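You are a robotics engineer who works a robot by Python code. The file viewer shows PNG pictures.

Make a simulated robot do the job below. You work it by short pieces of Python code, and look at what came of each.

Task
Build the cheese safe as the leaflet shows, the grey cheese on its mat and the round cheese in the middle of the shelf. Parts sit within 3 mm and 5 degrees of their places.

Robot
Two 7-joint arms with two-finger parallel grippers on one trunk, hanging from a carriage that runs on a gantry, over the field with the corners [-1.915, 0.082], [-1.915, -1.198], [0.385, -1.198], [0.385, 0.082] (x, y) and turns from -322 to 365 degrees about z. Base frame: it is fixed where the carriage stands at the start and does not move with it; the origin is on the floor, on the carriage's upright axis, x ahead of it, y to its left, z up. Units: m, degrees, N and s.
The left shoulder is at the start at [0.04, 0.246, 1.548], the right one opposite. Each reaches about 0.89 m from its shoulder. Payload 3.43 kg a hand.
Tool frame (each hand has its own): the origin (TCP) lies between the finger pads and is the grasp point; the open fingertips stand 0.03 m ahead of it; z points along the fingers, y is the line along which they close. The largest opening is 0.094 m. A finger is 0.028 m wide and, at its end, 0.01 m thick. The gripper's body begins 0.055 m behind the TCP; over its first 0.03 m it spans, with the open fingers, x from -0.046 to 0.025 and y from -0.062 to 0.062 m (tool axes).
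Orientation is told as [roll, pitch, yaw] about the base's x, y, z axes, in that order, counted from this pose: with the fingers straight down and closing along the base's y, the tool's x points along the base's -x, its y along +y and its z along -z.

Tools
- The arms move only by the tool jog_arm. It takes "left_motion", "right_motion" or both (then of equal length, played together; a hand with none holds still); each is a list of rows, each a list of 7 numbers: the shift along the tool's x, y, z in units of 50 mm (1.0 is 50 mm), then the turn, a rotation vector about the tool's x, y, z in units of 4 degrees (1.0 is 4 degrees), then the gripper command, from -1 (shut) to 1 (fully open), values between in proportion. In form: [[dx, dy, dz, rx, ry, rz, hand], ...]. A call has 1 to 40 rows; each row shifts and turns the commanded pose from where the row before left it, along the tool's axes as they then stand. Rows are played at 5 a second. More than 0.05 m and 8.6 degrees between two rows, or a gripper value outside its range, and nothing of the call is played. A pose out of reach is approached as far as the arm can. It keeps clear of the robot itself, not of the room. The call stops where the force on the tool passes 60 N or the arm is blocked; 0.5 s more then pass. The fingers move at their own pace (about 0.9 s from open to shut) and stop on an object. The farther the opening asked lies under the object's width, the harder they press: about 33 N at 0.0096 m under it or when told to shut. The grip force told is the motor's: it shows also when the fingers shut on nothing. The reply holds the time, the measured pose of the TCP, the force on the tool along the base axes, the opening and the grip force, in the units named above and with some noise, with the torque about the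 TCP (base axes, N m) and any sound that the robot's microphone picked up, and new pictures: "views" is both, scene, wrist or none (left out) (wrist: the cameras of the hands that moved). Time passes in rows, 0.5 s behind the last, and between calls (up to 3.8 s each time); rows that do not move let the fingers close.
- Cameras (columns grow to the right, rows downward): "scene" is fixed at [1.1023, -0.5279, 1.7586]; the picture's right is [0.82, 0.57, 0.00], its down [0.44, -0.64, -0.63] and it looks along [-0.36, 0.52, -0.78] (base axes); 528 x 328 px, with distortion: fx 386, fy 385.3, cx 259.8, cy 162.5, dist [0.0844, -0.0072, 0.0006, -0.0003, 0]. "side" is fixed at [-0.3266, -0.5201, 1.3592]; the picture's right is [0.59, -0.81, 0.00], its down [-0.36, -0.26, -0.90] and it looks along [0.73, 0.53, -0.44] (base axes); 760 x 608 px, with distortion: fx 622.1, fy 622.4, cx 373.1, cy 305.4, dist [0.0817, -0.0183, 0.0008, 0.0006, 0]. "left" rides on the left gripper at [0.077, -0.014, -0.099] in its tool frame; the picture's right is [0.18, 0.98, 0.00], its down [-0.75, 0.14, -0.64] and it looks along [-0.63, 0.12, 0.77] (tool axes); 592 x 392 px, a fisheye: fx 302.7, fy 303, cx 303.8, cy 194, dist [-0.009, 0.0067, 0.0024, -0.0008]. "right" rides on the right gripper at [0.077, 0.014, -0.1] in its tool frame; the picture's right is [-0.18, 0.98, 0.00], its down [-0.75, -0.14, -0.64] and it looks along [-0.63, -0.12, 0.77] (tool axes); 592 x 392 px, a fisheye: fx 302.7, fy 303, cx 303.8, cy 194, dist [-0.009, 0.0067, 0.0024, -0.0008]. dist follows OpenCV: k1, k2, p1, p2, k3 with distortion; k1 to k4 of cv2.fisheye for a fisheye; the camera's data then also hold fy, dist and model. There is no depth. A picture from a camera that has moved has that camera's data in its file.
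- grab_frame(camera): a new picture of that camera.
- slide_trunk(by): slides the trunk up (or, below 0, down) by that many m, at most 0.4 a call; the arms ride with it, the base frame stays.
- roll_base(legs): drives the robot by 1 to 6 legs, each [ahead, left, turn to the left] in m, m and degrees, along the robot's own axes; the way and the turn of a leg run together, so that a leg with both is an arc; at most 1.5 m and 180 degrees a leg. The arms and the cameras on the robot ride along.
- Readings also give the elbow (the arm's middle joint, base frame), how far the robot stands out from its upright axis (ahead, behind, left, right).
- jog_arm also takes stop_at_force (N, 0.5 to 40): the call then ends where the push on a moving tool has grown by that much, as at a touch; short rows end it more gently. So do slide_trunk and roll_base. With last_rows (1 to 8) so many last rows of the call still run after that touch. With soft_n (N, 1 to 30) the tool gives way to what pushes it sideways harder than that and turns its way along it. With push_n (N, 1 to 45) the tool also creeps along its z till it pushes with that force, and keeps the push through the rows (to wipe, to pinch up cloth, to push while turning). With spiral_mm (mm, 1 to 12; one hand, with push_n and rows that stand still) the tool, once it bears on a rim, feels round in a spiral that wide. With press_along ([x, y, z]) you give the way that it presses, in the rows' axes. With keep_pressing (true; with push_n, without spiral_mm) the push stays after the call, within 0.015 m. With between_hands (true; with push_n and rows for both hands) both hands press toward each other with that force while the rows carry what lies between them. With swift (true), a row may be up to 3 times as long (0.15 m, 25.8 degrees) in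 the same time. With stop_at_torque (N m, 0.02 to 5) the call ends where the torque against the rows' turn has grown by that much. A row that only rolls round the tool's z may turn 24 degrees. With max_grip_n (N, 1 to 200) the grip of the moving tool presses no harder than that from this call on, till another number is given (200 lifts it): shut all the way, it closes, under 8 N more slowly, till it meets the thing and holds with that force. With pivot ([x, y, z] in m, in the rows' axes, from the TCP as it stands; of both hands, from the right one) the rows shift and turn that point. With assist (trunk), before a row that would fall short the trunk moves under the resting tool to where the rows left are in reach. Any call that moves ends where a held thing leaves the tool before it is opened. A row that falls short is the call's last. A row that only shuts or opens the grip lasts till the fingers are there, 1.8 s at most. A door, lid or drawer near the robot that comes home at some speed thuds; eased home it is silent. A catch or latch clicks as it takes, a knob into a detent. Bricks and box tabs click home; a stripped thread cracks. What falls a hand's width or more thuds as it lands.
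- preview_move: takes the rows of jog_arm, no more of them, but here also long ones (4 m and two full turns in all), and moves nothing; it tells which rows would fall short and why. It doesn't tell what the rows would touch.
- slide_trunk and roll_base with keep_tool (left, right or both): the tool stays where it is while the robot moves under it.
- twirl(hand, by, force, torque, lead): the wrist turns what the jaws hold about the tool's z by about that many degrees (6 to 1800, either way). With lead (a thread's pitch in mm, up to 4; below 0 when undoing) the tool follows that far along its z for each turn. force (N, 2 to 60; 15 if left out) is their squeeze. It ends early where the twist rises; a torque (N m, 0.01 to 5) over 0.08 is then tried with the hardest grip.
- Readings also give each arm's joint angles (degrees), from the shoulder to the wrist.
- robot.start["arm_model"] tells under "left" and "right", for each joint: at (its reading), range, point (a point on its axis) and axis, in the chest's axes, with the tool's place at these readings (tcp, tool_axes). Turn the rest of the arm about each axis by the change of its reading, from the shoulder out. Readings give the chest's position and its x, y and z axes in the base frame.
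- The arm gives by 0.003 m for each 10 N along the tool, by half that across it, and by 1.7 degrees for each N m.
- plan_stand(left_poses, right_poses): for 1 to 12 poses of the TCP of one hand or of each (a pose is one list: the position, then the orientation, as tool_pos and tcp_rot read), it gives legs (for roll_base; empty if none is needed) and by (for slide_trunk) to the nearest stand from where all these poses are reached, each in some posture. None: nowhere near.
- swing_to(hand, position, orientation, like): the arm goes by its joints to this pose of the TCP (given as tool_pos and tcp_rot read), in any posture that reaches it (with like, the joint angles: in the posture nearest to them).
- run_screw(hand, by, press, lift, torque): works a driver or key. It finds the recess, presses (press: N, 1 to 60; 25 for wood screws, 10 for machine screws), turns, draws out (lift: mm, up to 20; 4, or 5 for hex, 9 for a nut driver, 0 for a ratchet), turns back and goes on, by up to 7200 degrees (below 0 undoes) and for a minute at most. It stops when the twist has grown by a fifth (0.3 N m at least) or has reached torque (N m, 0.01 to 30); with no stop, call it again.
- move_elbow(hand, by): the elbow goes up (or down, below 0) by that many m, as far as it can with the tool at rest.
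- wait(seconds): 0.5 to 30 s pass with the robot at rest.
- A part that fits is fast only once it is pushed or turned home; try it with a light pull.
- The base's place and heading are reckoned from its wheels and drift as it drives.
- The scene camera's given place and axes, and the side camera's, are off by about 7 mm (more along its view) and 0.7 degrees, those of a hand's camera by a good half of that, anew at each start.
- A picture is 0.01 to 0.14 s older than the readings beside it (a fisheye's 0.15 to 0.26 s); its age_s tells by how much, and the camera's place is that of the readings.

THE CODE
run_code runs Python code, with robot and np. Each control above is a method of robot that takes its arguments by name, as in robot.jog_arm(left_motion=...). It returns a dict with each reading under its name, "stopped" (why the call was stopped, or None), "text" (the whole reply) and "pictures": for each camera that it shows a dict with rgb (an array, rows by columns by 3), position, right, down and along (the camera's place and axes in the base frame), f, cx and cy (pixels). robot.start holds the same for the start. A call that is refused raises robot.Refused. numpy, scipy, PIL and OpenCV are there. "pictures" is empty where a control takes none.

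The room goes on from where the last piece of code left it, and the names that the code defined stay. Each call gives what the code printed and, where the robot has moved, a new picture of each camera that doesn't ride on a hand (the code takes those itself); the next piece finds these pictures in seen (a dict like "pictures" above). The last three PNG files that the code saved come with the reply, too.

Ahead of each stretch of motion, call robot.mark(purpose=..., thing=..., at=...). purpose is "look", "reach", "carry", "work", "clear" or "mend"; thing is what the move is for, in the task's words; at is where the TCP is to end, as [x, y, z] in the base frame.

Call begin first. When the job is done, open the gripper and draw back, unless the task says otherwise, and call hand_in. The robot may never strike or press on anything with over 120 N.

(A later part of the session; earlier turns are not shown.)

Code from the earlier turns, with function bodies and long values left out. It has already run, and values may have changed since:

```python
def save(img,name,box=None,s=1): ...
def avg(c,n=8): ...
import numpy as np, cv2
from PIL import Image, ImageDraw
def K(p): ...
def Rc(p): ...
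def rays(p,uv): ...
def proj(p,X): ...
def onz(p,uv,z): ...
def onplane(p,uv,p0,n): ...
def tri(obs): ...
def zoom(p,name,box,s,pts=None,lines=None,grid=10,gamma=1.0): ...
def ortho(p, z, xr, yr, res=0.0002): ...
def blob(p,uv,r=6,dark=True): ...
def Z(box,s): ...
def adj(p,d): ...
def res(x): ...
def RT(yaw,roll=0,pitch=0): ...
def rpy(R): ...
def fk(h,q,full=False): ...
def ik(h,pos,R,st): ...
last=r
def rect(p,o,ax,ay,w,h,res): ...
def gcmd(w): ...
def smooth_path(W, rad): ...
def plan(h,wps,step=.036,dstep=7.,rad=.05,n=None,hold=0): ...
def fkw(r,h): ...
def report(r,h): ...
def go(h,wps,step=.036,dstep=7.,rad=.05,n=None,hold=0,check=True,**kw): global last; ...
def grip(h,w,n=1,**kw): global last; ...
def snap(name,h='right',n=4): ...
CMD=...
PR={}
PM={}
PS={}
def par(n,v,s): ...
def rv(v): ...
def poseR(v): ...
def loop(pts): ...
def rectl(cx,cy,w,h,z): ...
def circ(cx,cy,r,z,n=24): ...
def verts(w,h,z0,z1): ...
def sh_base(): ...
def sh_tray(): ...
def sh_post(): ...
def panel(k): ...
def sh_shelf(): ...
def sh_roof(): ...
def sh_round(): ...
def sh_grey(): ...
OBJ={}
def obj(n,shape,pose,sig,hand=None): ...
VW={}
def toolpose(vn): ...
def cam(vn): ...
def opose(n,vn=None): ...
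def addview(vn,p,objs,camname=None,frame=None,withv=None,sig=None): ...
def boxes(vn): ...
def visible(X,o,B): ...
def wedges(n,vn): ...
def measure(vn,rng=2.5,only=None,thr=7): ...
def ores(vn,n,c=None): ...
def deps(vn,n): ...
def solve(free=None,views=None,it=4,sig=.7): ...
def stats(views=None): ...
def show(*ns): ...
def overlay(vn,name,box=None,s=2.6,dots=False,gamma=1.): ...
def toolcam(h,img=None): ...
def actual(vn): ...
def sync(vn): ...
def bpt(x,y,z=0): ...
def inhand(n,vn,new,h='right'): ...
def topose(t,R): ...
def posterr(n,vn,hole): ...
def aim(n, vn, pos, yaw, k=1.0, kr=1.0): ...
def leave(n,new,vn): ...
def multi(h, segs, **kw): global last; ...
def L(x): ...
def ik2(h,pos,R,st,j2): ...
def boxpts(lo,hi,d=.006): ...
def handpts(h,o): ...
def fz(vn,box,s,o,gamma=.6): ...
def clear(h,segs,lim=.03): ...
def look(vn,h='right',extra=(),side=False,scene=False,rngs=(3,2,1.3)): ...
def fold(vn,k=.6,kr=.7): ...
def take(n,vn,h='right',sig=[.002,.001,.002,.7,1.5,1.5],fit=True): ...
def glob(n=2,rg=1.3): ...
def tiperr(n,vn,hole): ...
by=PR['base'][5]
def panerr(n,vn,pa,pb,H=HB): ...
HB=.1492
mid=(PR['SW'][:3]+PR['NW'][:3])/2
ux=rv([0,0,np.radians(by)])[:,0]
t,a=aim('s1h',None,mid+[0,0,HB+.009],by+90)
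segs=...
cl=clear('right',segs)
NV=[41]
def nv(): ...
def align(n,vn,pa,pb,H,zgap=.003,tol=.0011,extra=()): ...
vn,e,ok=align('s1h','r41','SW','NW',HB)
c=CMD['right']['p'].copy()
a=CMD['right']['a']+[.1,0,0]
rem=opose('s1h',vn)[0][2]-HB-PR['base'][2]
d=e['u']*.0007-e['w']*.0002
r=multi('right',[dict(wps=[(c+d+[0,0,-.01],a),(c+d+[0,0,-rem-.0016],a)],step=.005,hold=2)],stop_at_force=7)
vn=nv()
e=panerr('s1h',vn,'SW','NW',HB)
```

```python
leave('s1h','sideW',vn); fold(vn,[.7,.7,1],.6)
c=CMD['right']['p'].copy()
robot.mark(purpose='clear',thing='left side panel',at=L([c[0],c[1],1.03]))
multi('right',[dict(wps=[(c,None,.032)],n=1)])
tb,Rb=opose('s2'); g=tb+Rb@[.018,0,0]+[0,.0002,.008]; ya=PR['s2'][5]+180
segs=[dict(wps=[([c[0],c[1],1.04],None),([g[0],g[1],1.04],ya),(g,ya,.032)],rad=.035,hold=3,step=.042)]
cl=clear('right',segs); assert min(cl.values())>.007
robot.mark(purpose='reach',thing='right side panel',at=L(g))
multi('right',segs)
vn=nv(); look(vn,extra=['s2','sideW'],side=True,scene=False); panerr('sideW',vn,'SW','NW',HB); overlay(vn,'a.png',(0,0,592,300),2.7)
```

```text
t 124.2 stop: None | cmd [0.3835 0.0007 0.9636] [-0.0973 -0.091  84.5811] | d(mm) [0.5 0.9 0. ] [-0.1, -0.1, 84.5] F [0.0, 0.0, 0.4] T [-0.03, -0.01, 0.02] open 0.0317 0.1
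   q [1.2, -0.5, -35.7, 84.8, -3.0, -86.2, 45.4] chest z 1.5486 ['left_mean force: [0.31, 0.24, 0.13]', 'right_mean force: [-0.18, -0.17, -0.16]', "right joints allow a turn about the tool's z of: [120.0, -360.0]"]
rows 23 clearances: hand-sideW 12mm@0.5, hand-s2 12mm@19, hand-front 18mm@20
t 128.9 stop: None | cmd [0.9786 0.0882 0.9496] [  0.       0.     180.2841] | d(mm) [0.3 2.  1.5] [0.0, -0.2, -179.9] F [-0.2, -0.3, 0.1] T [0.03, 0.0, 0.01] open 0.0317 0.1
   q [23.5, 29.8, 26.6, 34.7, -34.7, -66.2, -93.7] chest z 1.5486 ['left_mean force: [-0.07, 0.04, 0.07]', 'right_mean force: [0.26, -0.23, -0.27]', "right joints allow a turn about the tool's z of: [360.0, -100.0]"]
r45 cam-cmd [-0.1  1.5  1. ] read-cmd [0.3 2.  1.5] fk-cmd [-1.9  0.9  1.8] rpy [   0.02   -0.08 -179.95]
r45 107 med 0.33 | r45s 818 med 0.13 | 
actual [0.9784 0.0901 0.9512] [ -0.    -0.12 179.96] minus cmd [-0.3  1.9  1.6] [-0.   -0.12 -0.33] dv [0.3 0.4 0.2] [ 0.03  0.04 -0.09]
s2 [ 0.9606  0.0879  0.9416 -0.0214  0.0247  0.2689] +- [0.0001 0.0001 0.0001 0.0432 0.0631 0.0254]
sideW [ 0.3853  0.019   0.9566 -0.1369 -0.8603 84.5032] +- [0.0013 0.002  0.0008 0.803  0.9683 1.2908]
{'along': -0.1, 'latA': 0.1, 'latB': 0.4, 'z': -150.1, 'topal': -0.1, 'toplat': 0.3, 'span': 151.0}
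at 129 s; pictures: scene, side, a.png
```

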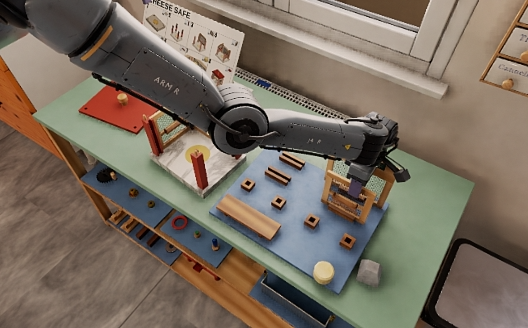

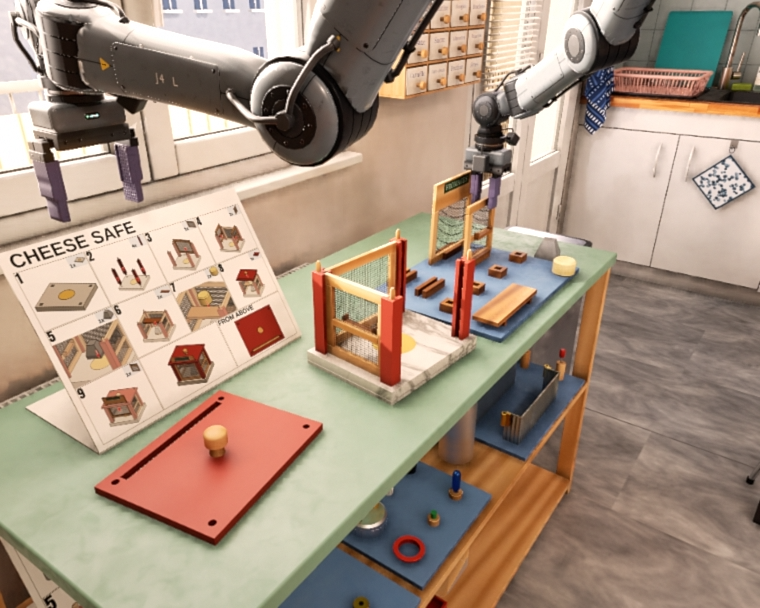

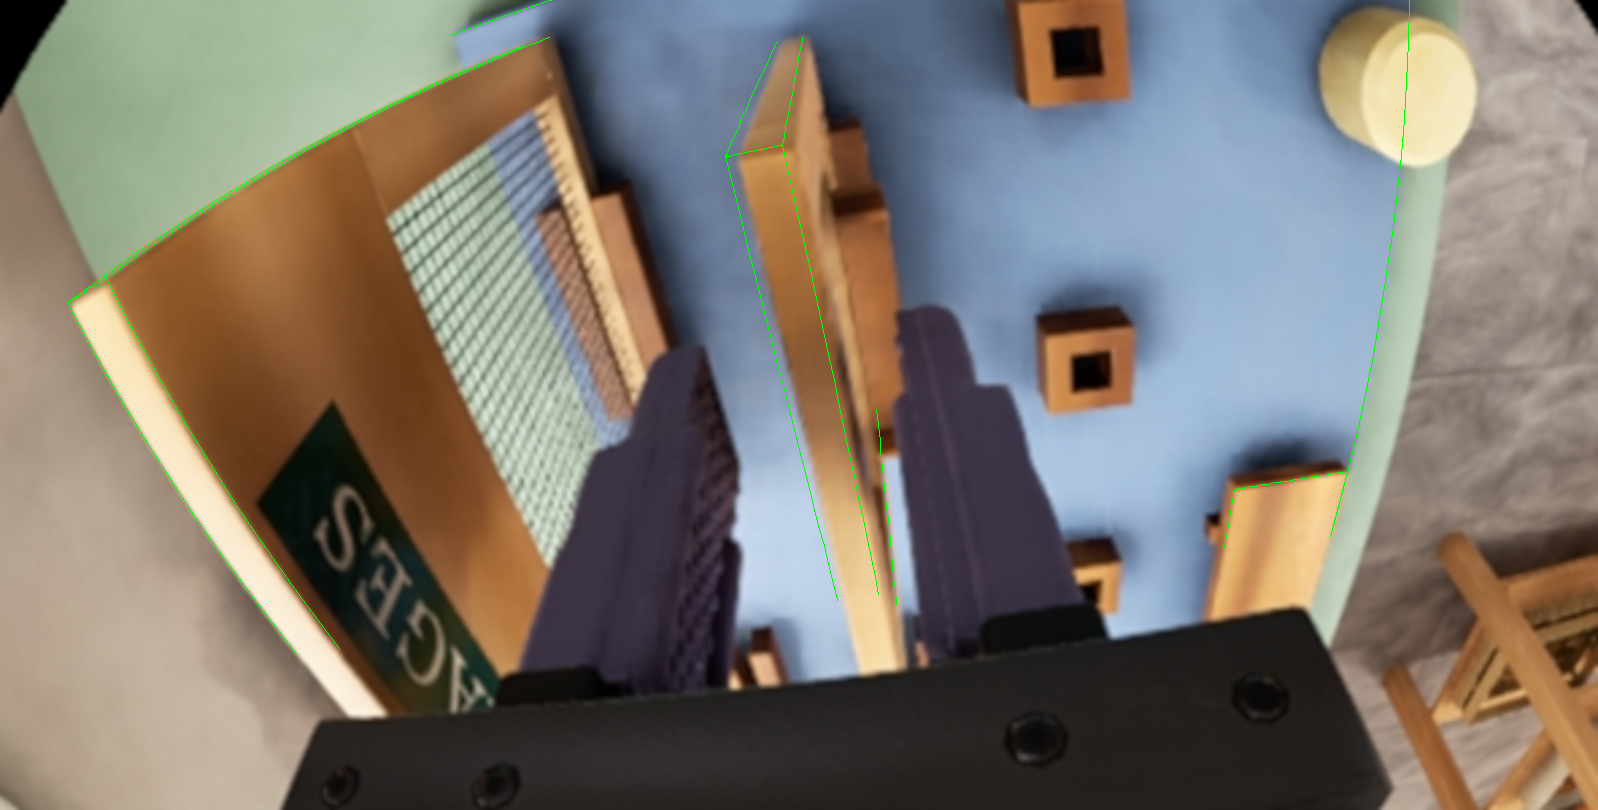

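```python
fold(vn,.7,.6); c=CMD['right']['p'].copy(); g=np.array([c[0],.0872,.9496]); VW[vn]['obs'].pop('s2',None); VW[vn]['frozen']=True
multi('right',[dict(wps=[(g,[0,0,180.2],.02)],n=1,hold=1),dict(wps=[(g,None,0)],n=1,hold=1)])
vn=nv(); look(vn); assert .005<last['right_opening']<.009
take('s2',vn,sig=[.001,.001,.001,.7,.5,1],fit=False); fold(vn,.5,.5)
PR['s2h'][1]=PM['s2h'][1]=.0001; PR['s2h'][3:]=PM['s2h'][3:]=[0,0,180]
c=CMD['right']['p'].copy(); mid=(PR['SE'][:3]+PR['NE'][:3])/2
t,a=aim('s2h',None,mid+[0,0,HB+.009],by-90); print(t,a)
segs=[dict(wps=[(c+[0,0,.03],None)],n=3),dict(wps=[(c+[-.005,-.005,.05],None),([.87,.0,1.06],165),(t+ux*.05,a),(t+ux*.022,a)],step=.03,rad=.04,hold=3)]
cl=clear('right',segs); assert all(v>.008 for k,v in cl.items() if k[1] not in('tray','table'))
robot.mark(purpose='carry',thing='right side panel',at=L(t-[0,0,.158]))
r=multi('right',segs); assert not r['stopped']
vn=nv(); look(vn,extra=['s2h','NE','SE','sideW','backP'],side=True,scene=False); panerr('s2h',vn,'SE','NE',HB); overlay(vn,'a.png',(0,0,592,300),2.7); overlay(vn+'s','b.png',(370,130,510,300),7)
```

```text
t 130.1 stop: None | cmd [0.9785 0.0872 0.9496] [  0.    0.  180.2] | d(mm) [ 0.3  1.2 -0.7] [0.1, -0.2, -179.6] F [0.0, 0.6, 0.2] T [0.01, 0.02, 0.01] open 0.0071 32.8
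   q [23.2, 29.9, 26.6, 34.6, -34.8, -65.8, -93.9] chest z 1.5486 ['left_mean force: [-0.28, -0.16, 0.22]', 'right_mean force: [-0.34, 0.04, 0.26]', "right joints allow a turn about the tool's z of: [360.0, -110.0]"]
r46 cam-cmd [ 0.6 -0.6 -1.6] read-cmd [ 0.3  1.2 -0.7] fk-cmd [-0.9 -0.7 -0.2] rpy [   0.18   -0.14 -179.58]
r46 142 med 0.24 | 
actual [0.9788 0.0883 0.9484] [   0.12   -0.21 -179.58] minus cmd [ 0.3  1.1 -1.2] [ 0.12 -0.21  0.22] dv [ 0.3  1.1 -0.3] [ 0.06  0.07 -0.  ]
in hand [  0.0182   0.0002  -0.0069  -0.1011   0.1817 179.8486]
[ 0.5831 -0.0175  1.1228] [ 0.      0.     84.5929]
rows 26 clearances: hand-front 21mm@0.5, held-tray 3mm@0.5, held-table 10mm@0.5, held-NE 9mm@23, held-SE 10mm@23, held-backP 26mm@23
t 136.8 stop: None | cmd [ 0.605  -0.0196  1.1228] [ 0.      0.     84.5929] | d(mm) [-0.5 -1.8 -3.4] [-0.1, 0.0, 84.5] F [0.4, 0.4, -0.7] T [-0.02, 0.01, -0.02] open 0.0071 33.1
   q [55.1, 52.5, -80.9, 120.1, -83.7, -27.4, 161.3] chest z 1.5493 ['left_mean force: [-0.25, -0.14, 0.01]', 'right_mean force: [0.12, 0.12, -0.64]', "right joints allow a turn about the tool's z of: [10.0, -330.0]"]
r47 cam-cmd [-3.2 -1.2 -4.8] read-cmd [-0.5 -1.8 -3.4] fk-cmd [ 0.  -3.3 -3.7] rpy [-0.07  0.1  84.42]
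r47 503 med 0.18 | r47s 783 med 0.13 | 
actual [ 0.6041 -0.0221  1.1189] [-0.12  0.12 84.53] minus cmd [-0.9 -2.5 -3.9] [-0.12  0.12 -0.06] dv [ 0.3 -0.4  0.1] [-0.02 -0.05  0.11]
s2h [  0.0183   0.0001  -0.0056  -0.1347  -0.027  179.8902] +- [0.0001 0.0002 0.0003 0.1413 0.1671 0.1996]
NE [ 0.5918  0.0753  0.9578  0.0163 -0.0661 -4.9549] +- [0.0001 0.0001 0.0001 0.0345 0.033  0.1162]
SE [  0.5772  -0.0743   0.9576   0.113   -0.1304 -94.3463] +- [0.0001 0.0001 0.0001 0.04   0.0582 0.1845]
sideW [ 0.3854  0.019   0.9566 -0.1718 -0.9294 84.5208] +- [0.0003 0.002  0.0002 0.2383 0.9008 0.2479]
backP [ 0.4935  0.0851  0.9563  2.0244 -0.0024 -5.2698] +- [0.002  0.0003 0.0003 0.8412 0.2849 0.271 ]
{'along': -2.5, 'latA': -22.2, 'latB': -22.2, 'z': 6.3, 'topal': -2.3, 'toplat': -21.5, 'span': 150.3}
at 137 s; pictures: scene, side, a.png, b.png
```

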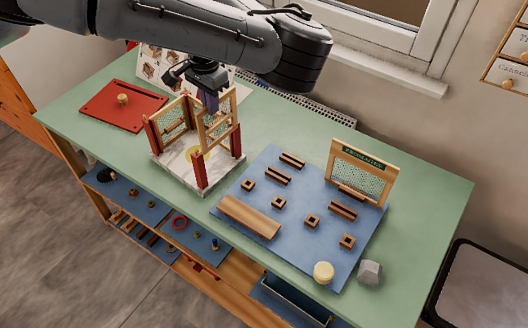

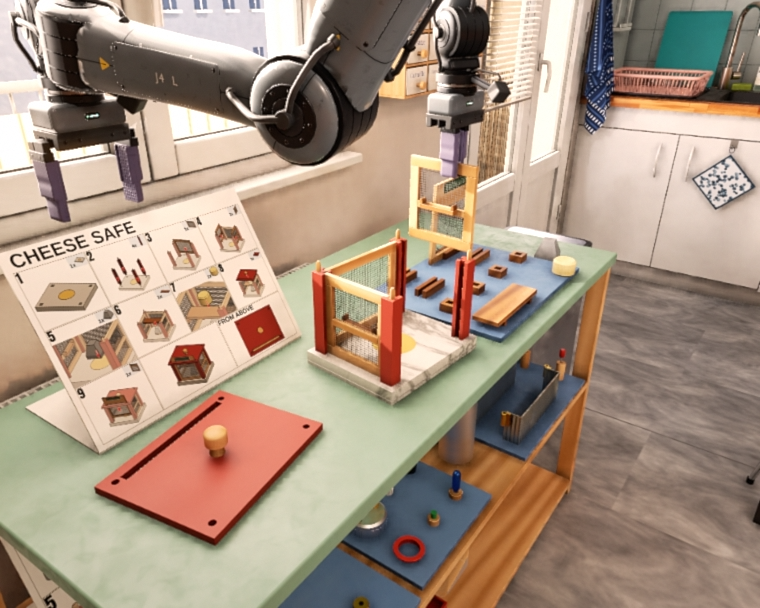

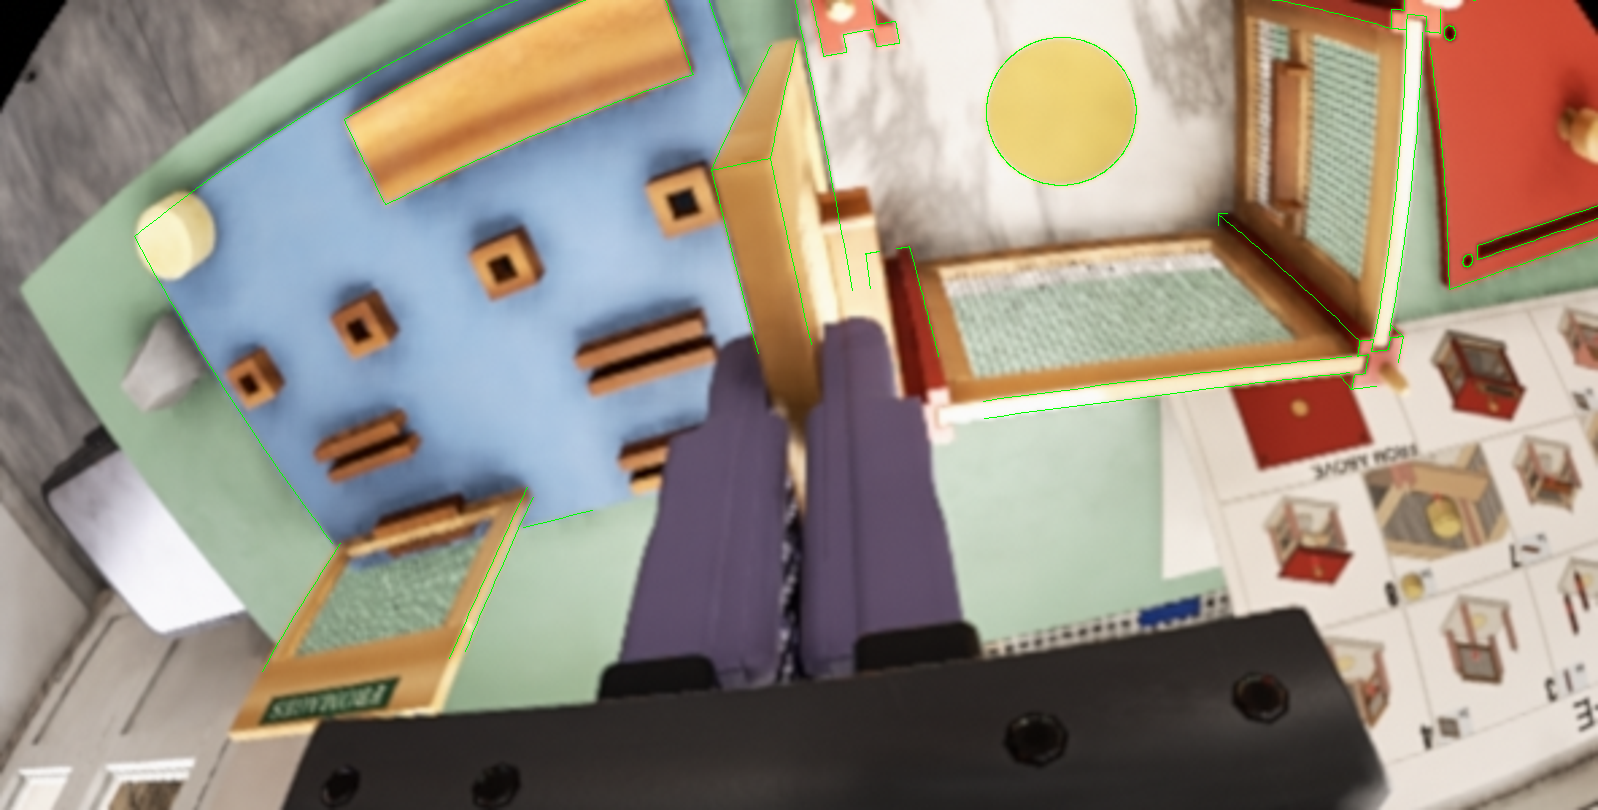

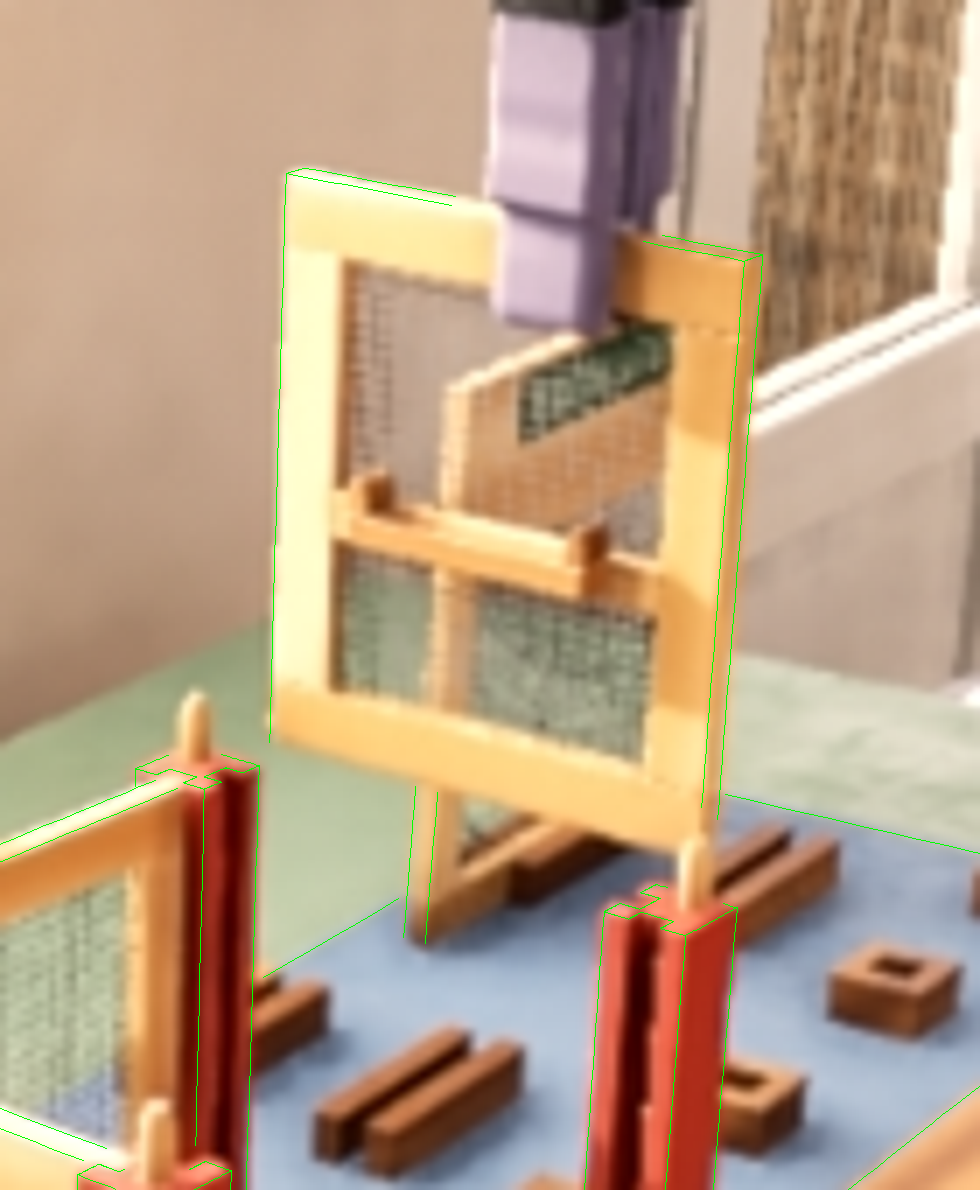

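```python
t,a=aim('s2h',None,mid+[0,0,HB+.003],by-90)
rows,_=plan('right',[(t,a),(t+[0,0,-.155],a)],step=.008,rad=.001); print(robot.preview_move(right_motion=rows)['text'])
for n in('backP','sideW'): PR[n][3:5]=PM[n][3:5]=0; PS[n][3:5]=.2
vn,e,ok=align('s2h',vn,'SE','NE',HB,zgap=.004,extra=['SE'])
if ok:
    c=CMD['right']['p'].copy(); d=-.5*(e['u']*e['along']+e['w']*(e['latA']+e['latB'])/2)
    robot.mark(purpose='work',thing='right side panel',at=L(c-[0,0,.154]))
    r=multi('right',[dict(wps=[(c+d+[0,0,-.002],None),(c+d+[0,0,-.025],None)],step=.005,rad=.001)],stop_at_force=5)
    vn=nv(); look(vn,side=True); e=panerr('s2h',vn,'SE','NE',HB)
overlay(vn,'a.png',(240,0,340,80),12); overlay(vn+'s','b.png',(375,200,495,290),10)
```

```text
every row is in reach
{'along': -2.5, 'latA': -22.2, 'latB': -22.2, 'z': 6.3, 'topal': -2.3, 'toplat': -21.5, 'span': 150.3}
t 138.1 stop: None | cmd [ 0.5829 -0.0177  1.1166] [ 0.0766  0.0362 84.5609] | d(mm) [ 1.  -2.4 -1.1] [-0.1, 0.0, 84.5] F [-0.1, -0.1, -0.7] T [-0.01, -0.02, 0.02] open 0.0071 32.7
   q [61.9, 49.0, -89.4, 119.2, -80.5, -26.0, 164.9] chest z 1.5481 ['left_mean force: [0.28, -0.13, 0.18]', 'right_mean force: [-0.15, -0.33, -1.06]', "right joints allow a turn about the tool's z of: [0.0, -340.0]"]
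r48 cam-cmd [-0.1 -0.  -1.2] read-cmd [ 1.  -2.4 -1.1] fk-cmd [ 1.4 -2.2 -0.8] rpy [-0.19  0.07 84.48]
r48 474 med 0.13 | r48s 811 med 0.13 | 
actual [ 0.584  -0.0187  1.1162] [-0.14 -0.02 84.46] minus cmd [ 1.1 -0.9 -0.3] [-0.22 -0.05 -0.1 ] dv [0.3 0.6 0.7] [ 0.09  0.04 -0.02]
s2h [  0.0183   0.0002  -0.0057  -0.0705   0.1212 179.9115] +- [0.0001 0.0002 0.0002 0.0984 0.1196 0.1412]
SE [  0.5772  -0.0743   0.9576   0.1222  -0.1282 -94.3916] +- [0.0001 0.0001 0.0001 0.0387 0.0541 0.1802]
{'along': -1.1, 'latA': -1.6, 'latB': -1.8, 'z': 3.7, 'topal': -0.8, 'toplat': -1.2, 'span': 150.3}
t 138.7 stop: None | cmd [ 0.5818 -0.0169  1.1161] [ 0.0766  0.0362 84.6075] | d(mm) [ 1.5 -0.7 -0.1] [-0.2, 0.0, 84.5] F [-0.5, 0.5, -0.9] T [-0.03, 0.03, -0.02] open 0.0071 32.6
   q [63.6, 48.8, -91.3, 119.2, -79.6, -25.4, 165.2] chest z 1.5478 ["right joints allow a turn about the tool's z of: [0.0, -340.0]"]
r49 cam-cmd [ 0.6 -1.2  0. ] read-cmd [ 1.5 -0.7 -0.1] fk-cmd [ 1.9 -1.8  0.2] rpy [-0.18 -0.03 84.44]
r49 468 med 0.14 | r49s 811 med 0.14 | 
actual [ 0.5828 -0.0181  1.1157] [-0.12  0.03 84.42] minus cmd [ 1.  -1.2 -0.4] [-0.19 -0.   -0.18] dv [-0.3  0.  -0.5] [-0.06  0.07 -0.02]
s2h [  0.0182   0.0003  -0.0055  -0.1286   0.0366 179.982 ] +- [0.0001 0.0001 0.0002 0.0823 0.1004 0.1176]
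SE [  0.5772  -0.0743   0.9576   0.1231  -0.1353 -94.4179] +- [0.0001 0.0001 0.0001 0.0376 0.051  0.1757]
{'along': -0.6, 'latA': -0.4, 'latB': -0.5, 'z': 3.3, 'topal': -0.4, 'toplat': 0.2, 'span': 150.3}
t 140.7 stop: None | cmd [ 0.5815 -0.0165  1.0911] [ 0.0766  0.0362 84.6075] | d(mm) [0.9 0.3 0.4] [-0.2, 0.0, 84.5] F [0.3, 0.0, -0.5] T [-0.02, -0.03, -0.03] open 0.0071 32.8
   q [67.3, 47.2, -100.5, 116.1, -71.8, -25.6, 163.1] chest z 1.5485 ["right joints allow a turn about the tool's z of: [10.0, -340.0]"]
r50 cam-cmd [-0.3  0.   0.1] read-cmd [0.9 0.3 0.4] fk-cmd [ 0.7 -1.3 -0.2] rpy [-0.2  -0.02 84.45]
r50 465 med 0.14 | r50s 797 med 0.14 | 
actual [ 0.5819 -0.0167  1.0917] [-0.17 -0.   84.47] minus cmd [ 0.4 -0.2  0.7] [-0.24 -0.04 -0.14] dv [-0.   0.1  0.5] [-0.01  0.04  0.01]
{'along': 0.8, 'latA': 0.5, 'latB': 0.5, 'z': -20.6, 'topal': 0.9, 'toplat': 1.1, 'span': 150.3}
at 141 s; pictures: scene, side, a.png, b.png
```

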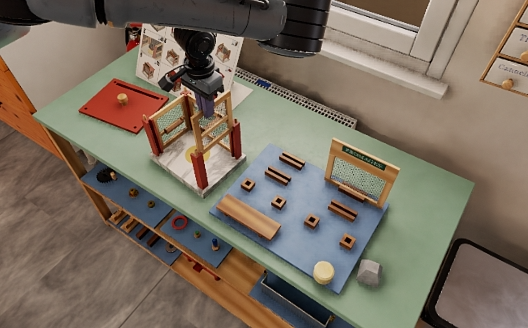

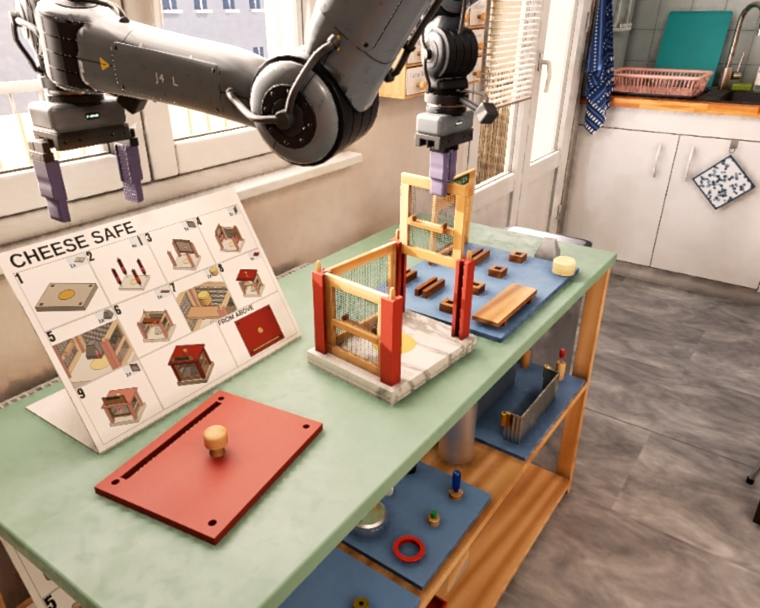

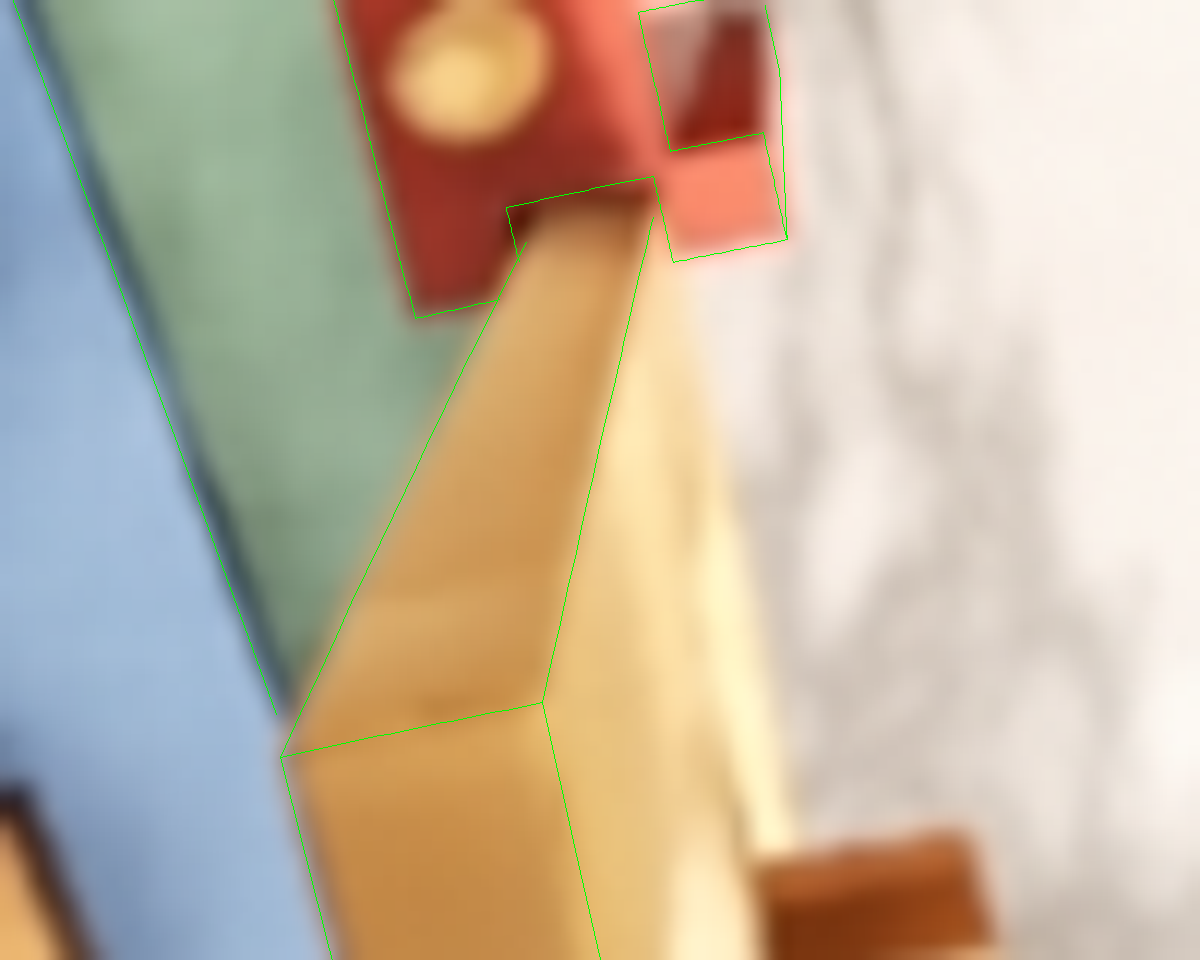

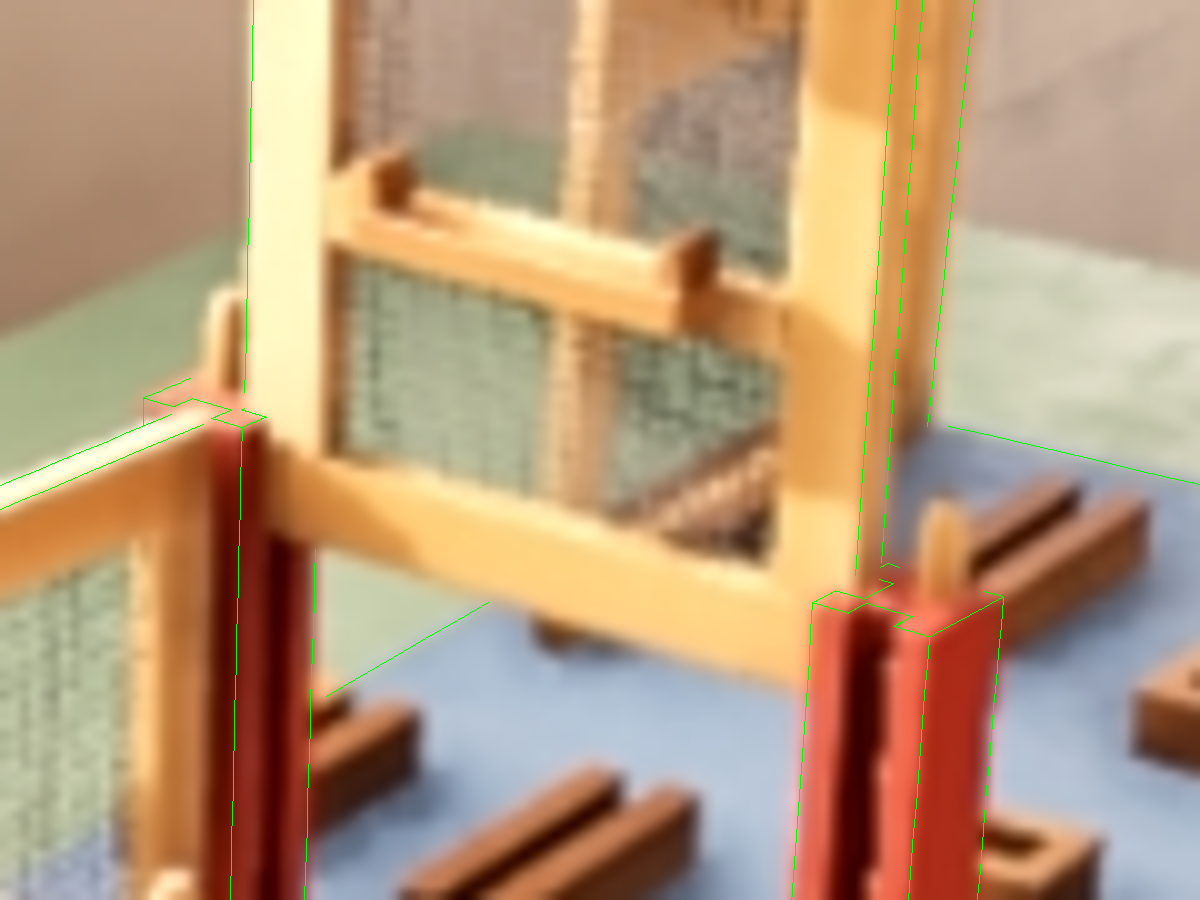

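```python
c=CMD['right']['p'].copy(); a=CMD['right']['a']+[.12,0,0]; rem=opose('s2h',vn)[0][2]-HB-PR['base'][2]; print(rem)
d=-e['u']*.0005-e['w']*.0005
r=multi('right',[dict(wps=[(c+d+[0,0,-.01],a),(c+d+[0,0,-rem-.0008],a)],step=.005,hold=2)],stop_at_force=7)
vn=nv(); look(vn,side=True); e=panerr('s2h',vn,'SE','NE',HB); print('top over base',opose('s2h',vn)[0][2]-PR['base'][2]); overlay(vn,'a.png',(0,0,592,300),2.7); overlay(vn+'s','b.png',(295,210,485,400),6)
```

```text
0.13033242176161175
t 147.1 stop: stopped in row 29 (right hand): the force on the tool changed by as much as was asked; the commanded pose now lies on the row's line, as far along as the tool got | cmd [ 0.582  -0.0171  0.9599] [ 0.1966  0.0362 84.6075] | d(mm) [ 0.3 -0.8  2.5] [0.1, -0.3, 84.3] F [-0.2, 1.2, -1.6] T [-0.02, -0.06, 0.01] open 0.0071 32.9
   q [55.1, 41.1, -105.1, 96.7, -52.8, -29.9, 145.8] chest z 1.5484 ["right joints allow a turn about the tool's z of: [30.0, -340.0]", "stopped in row 29 (right hand): the force on the tool changed by as much as was asked; the commanded pose now lies on the row's line, as far along as the tool got"]
r51 cam-cmd [-1.2 -1.6  2.7] read-cmd [ 0.3 -0.8  2.5] fk-cmd [ 0.9 -2.1  3.1] rpy [ 0.08 -0.24 84.45]
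r51 315 med 0.21 | r51s 649 med 0.13 | 
actual [ 0.5823 -0.0183  0.9626] [ 0.05 -0.21 84.46] minus cmd [ 0.3 -1.2  2.7] [-0.15 -0.24 -0.15] dv [ 0.3  0.3 -0.1] [-0.04 -0.03  0.  ]
{'along': -0.7, 'latA': 0.7, 'latB': 0.6, 'z': -149.7, 'topal': -0.7, 'toplat': 0.7, 'span': 150.3}
top over base 0.1504515823846857
at 147 s; pictures: scene, side, a.png, b.png
```

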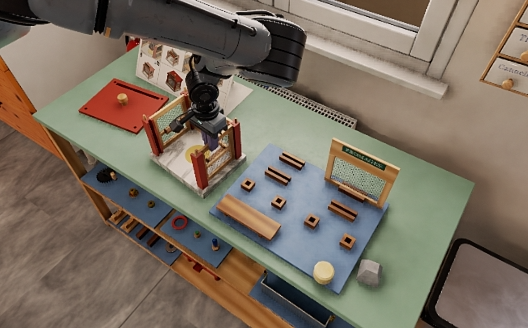

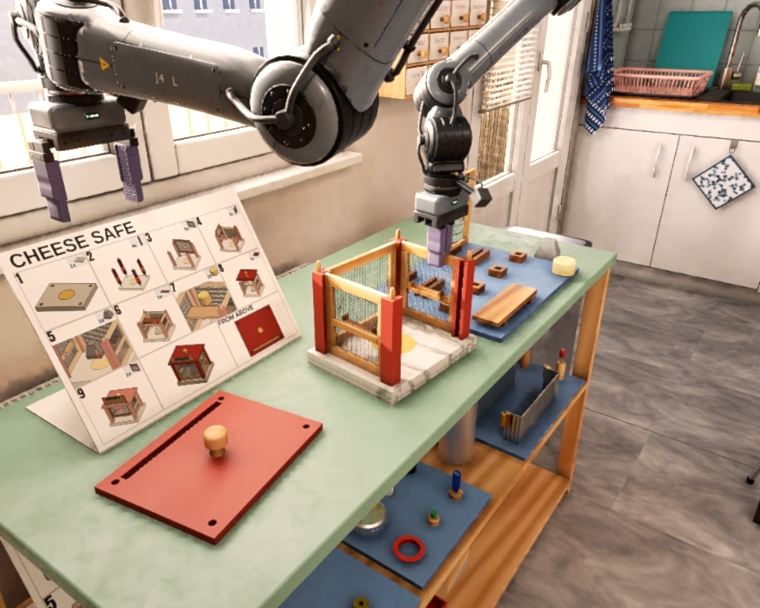

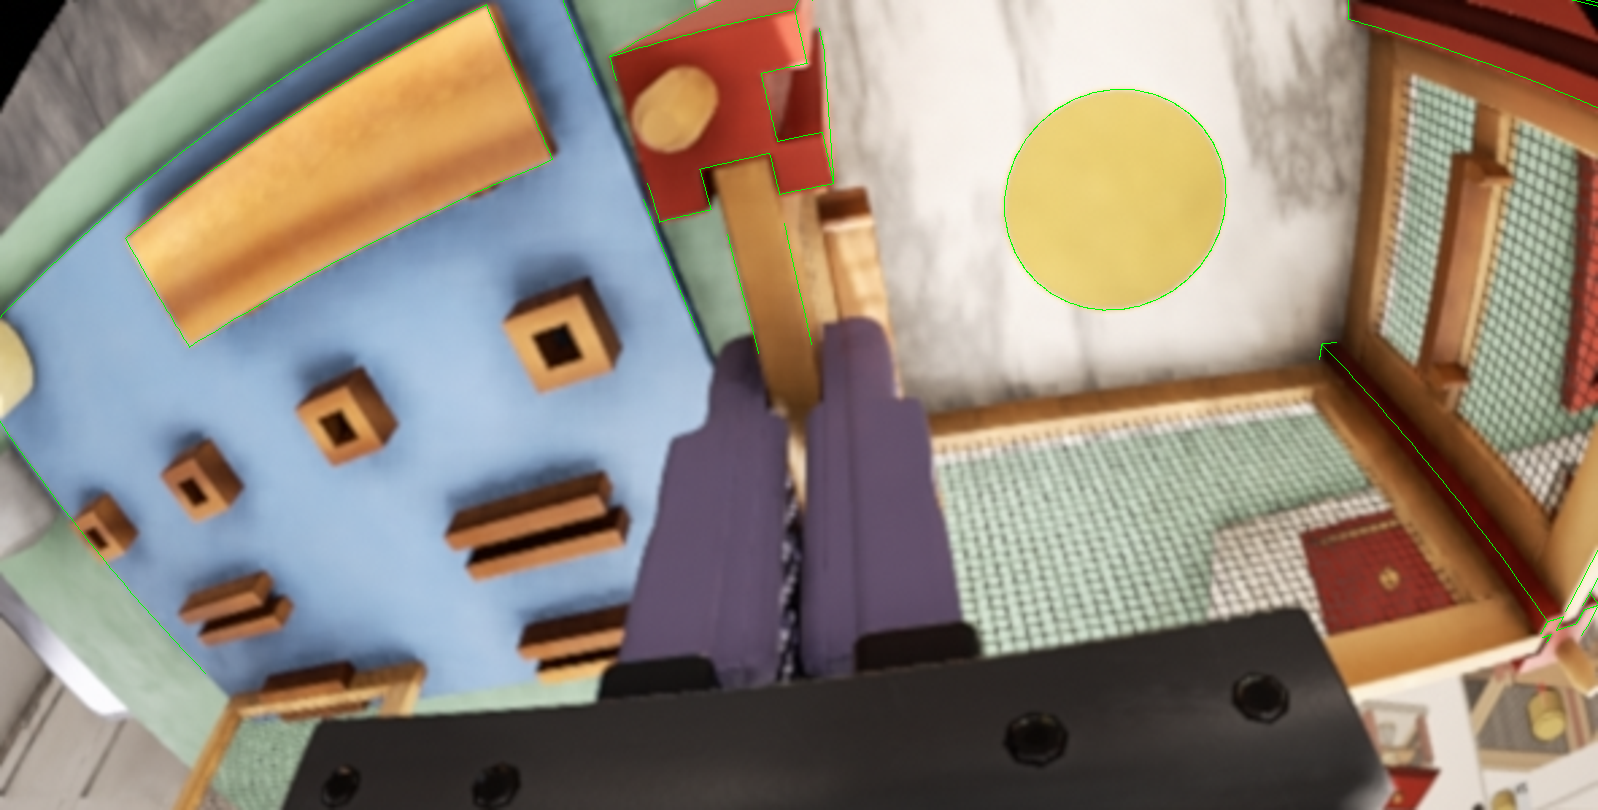

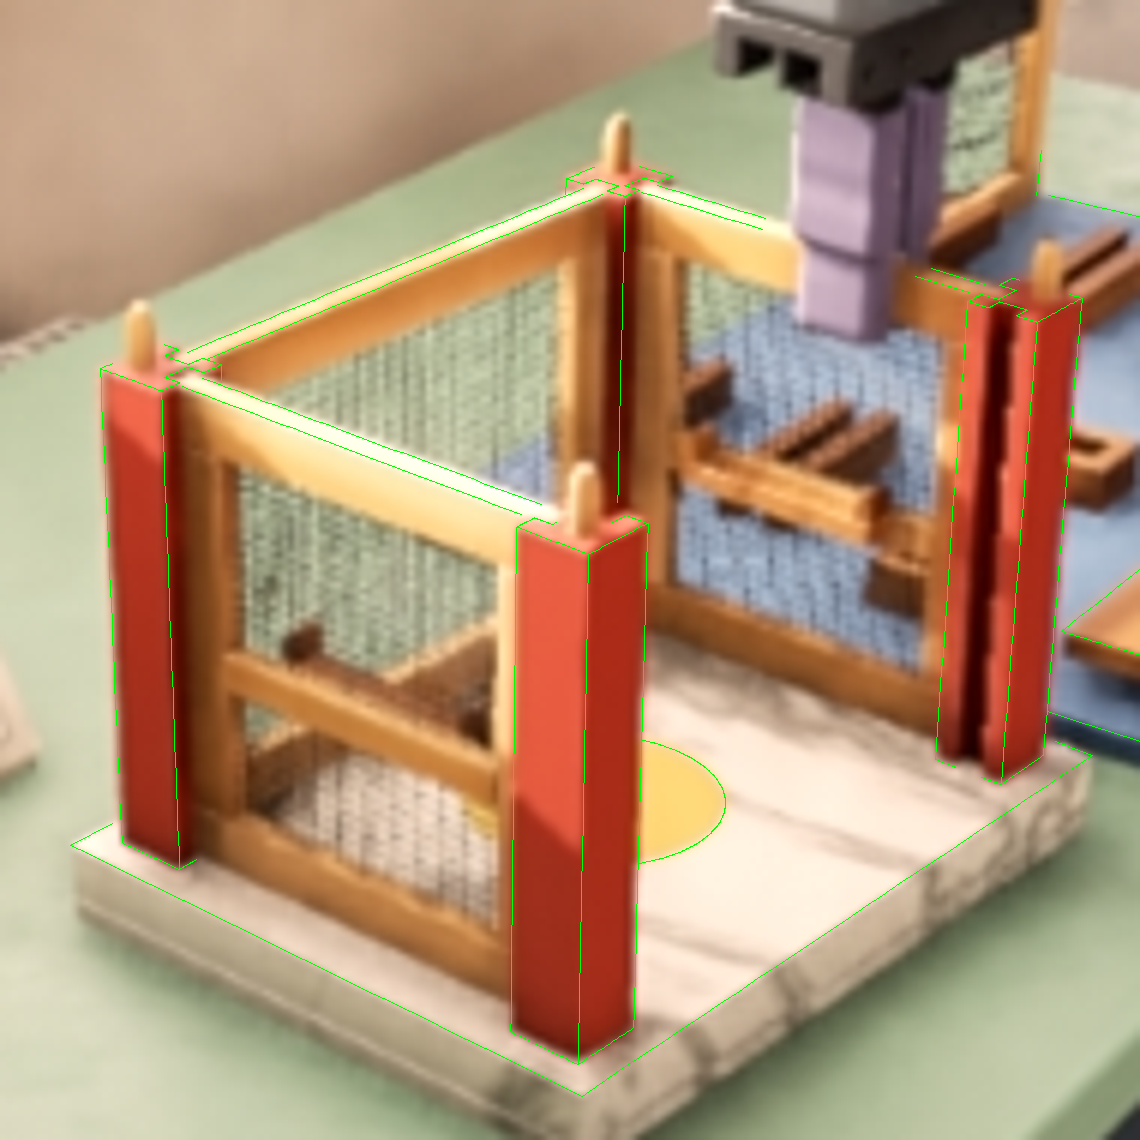

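```python
vlast=vn
def mosaic(ims,name,cols=3):
    w=max(i.width for i in ims); h=max(i.height for i in ims); im=Image.new('RGB',(w*cols,h*(-(-len(ims)//cols)))); [im.paste(x,(w*(i%cols),h*(i//cols))) for i,x in enumerate(ims)]; im.save(name)
def around(vn,X,rad=.05,size=500,ov=False,gamma=1.,**kw):
    c=cam(vn); u,v=proj(c,X)[0]; r=int(rad/np.linalg.norm(np.array(X)-c['position'])*c['f'])+1; box=(int(u)-r,int(v)-r,int(u)+r,int(v)+r)
    if ov: overlay(vn,'t.bmp',box,size/(2*r),gamma=gamma); return Image.open('t.bmp').copy()
    return zoom(c,None,box,size/(2*r),gamma=gamma,**kw)
G=[1.1,-.037,.81]
mosaic([around(v,G) for v in('r20','r9','r2','r39c','side0','r47')],'a.png')
n='s2h'; ims=[]
for v in('r47s','r50s'):
    t,R=opose(n,v); ims.append(Image.fromarray(rect(cam(v),t+R@[-.07,-.0135,-.06],R[:,0],-R[:,2],.14,.05,.0001)))
for v,n in(('r51','sideW'),('r20','s1')):
    t,R=opose(n,v); ims.append(Image.fromarray(rect(cam(v),t+R@[-.07,-.0135,-.06],R[:,0],-R[:,2],.14,.05,.0001)))
mosaic([i.resize((1050,375)) for i in ims],'b.png',1)
```

```text
at 147 s; pictures: a.png, b.png
```

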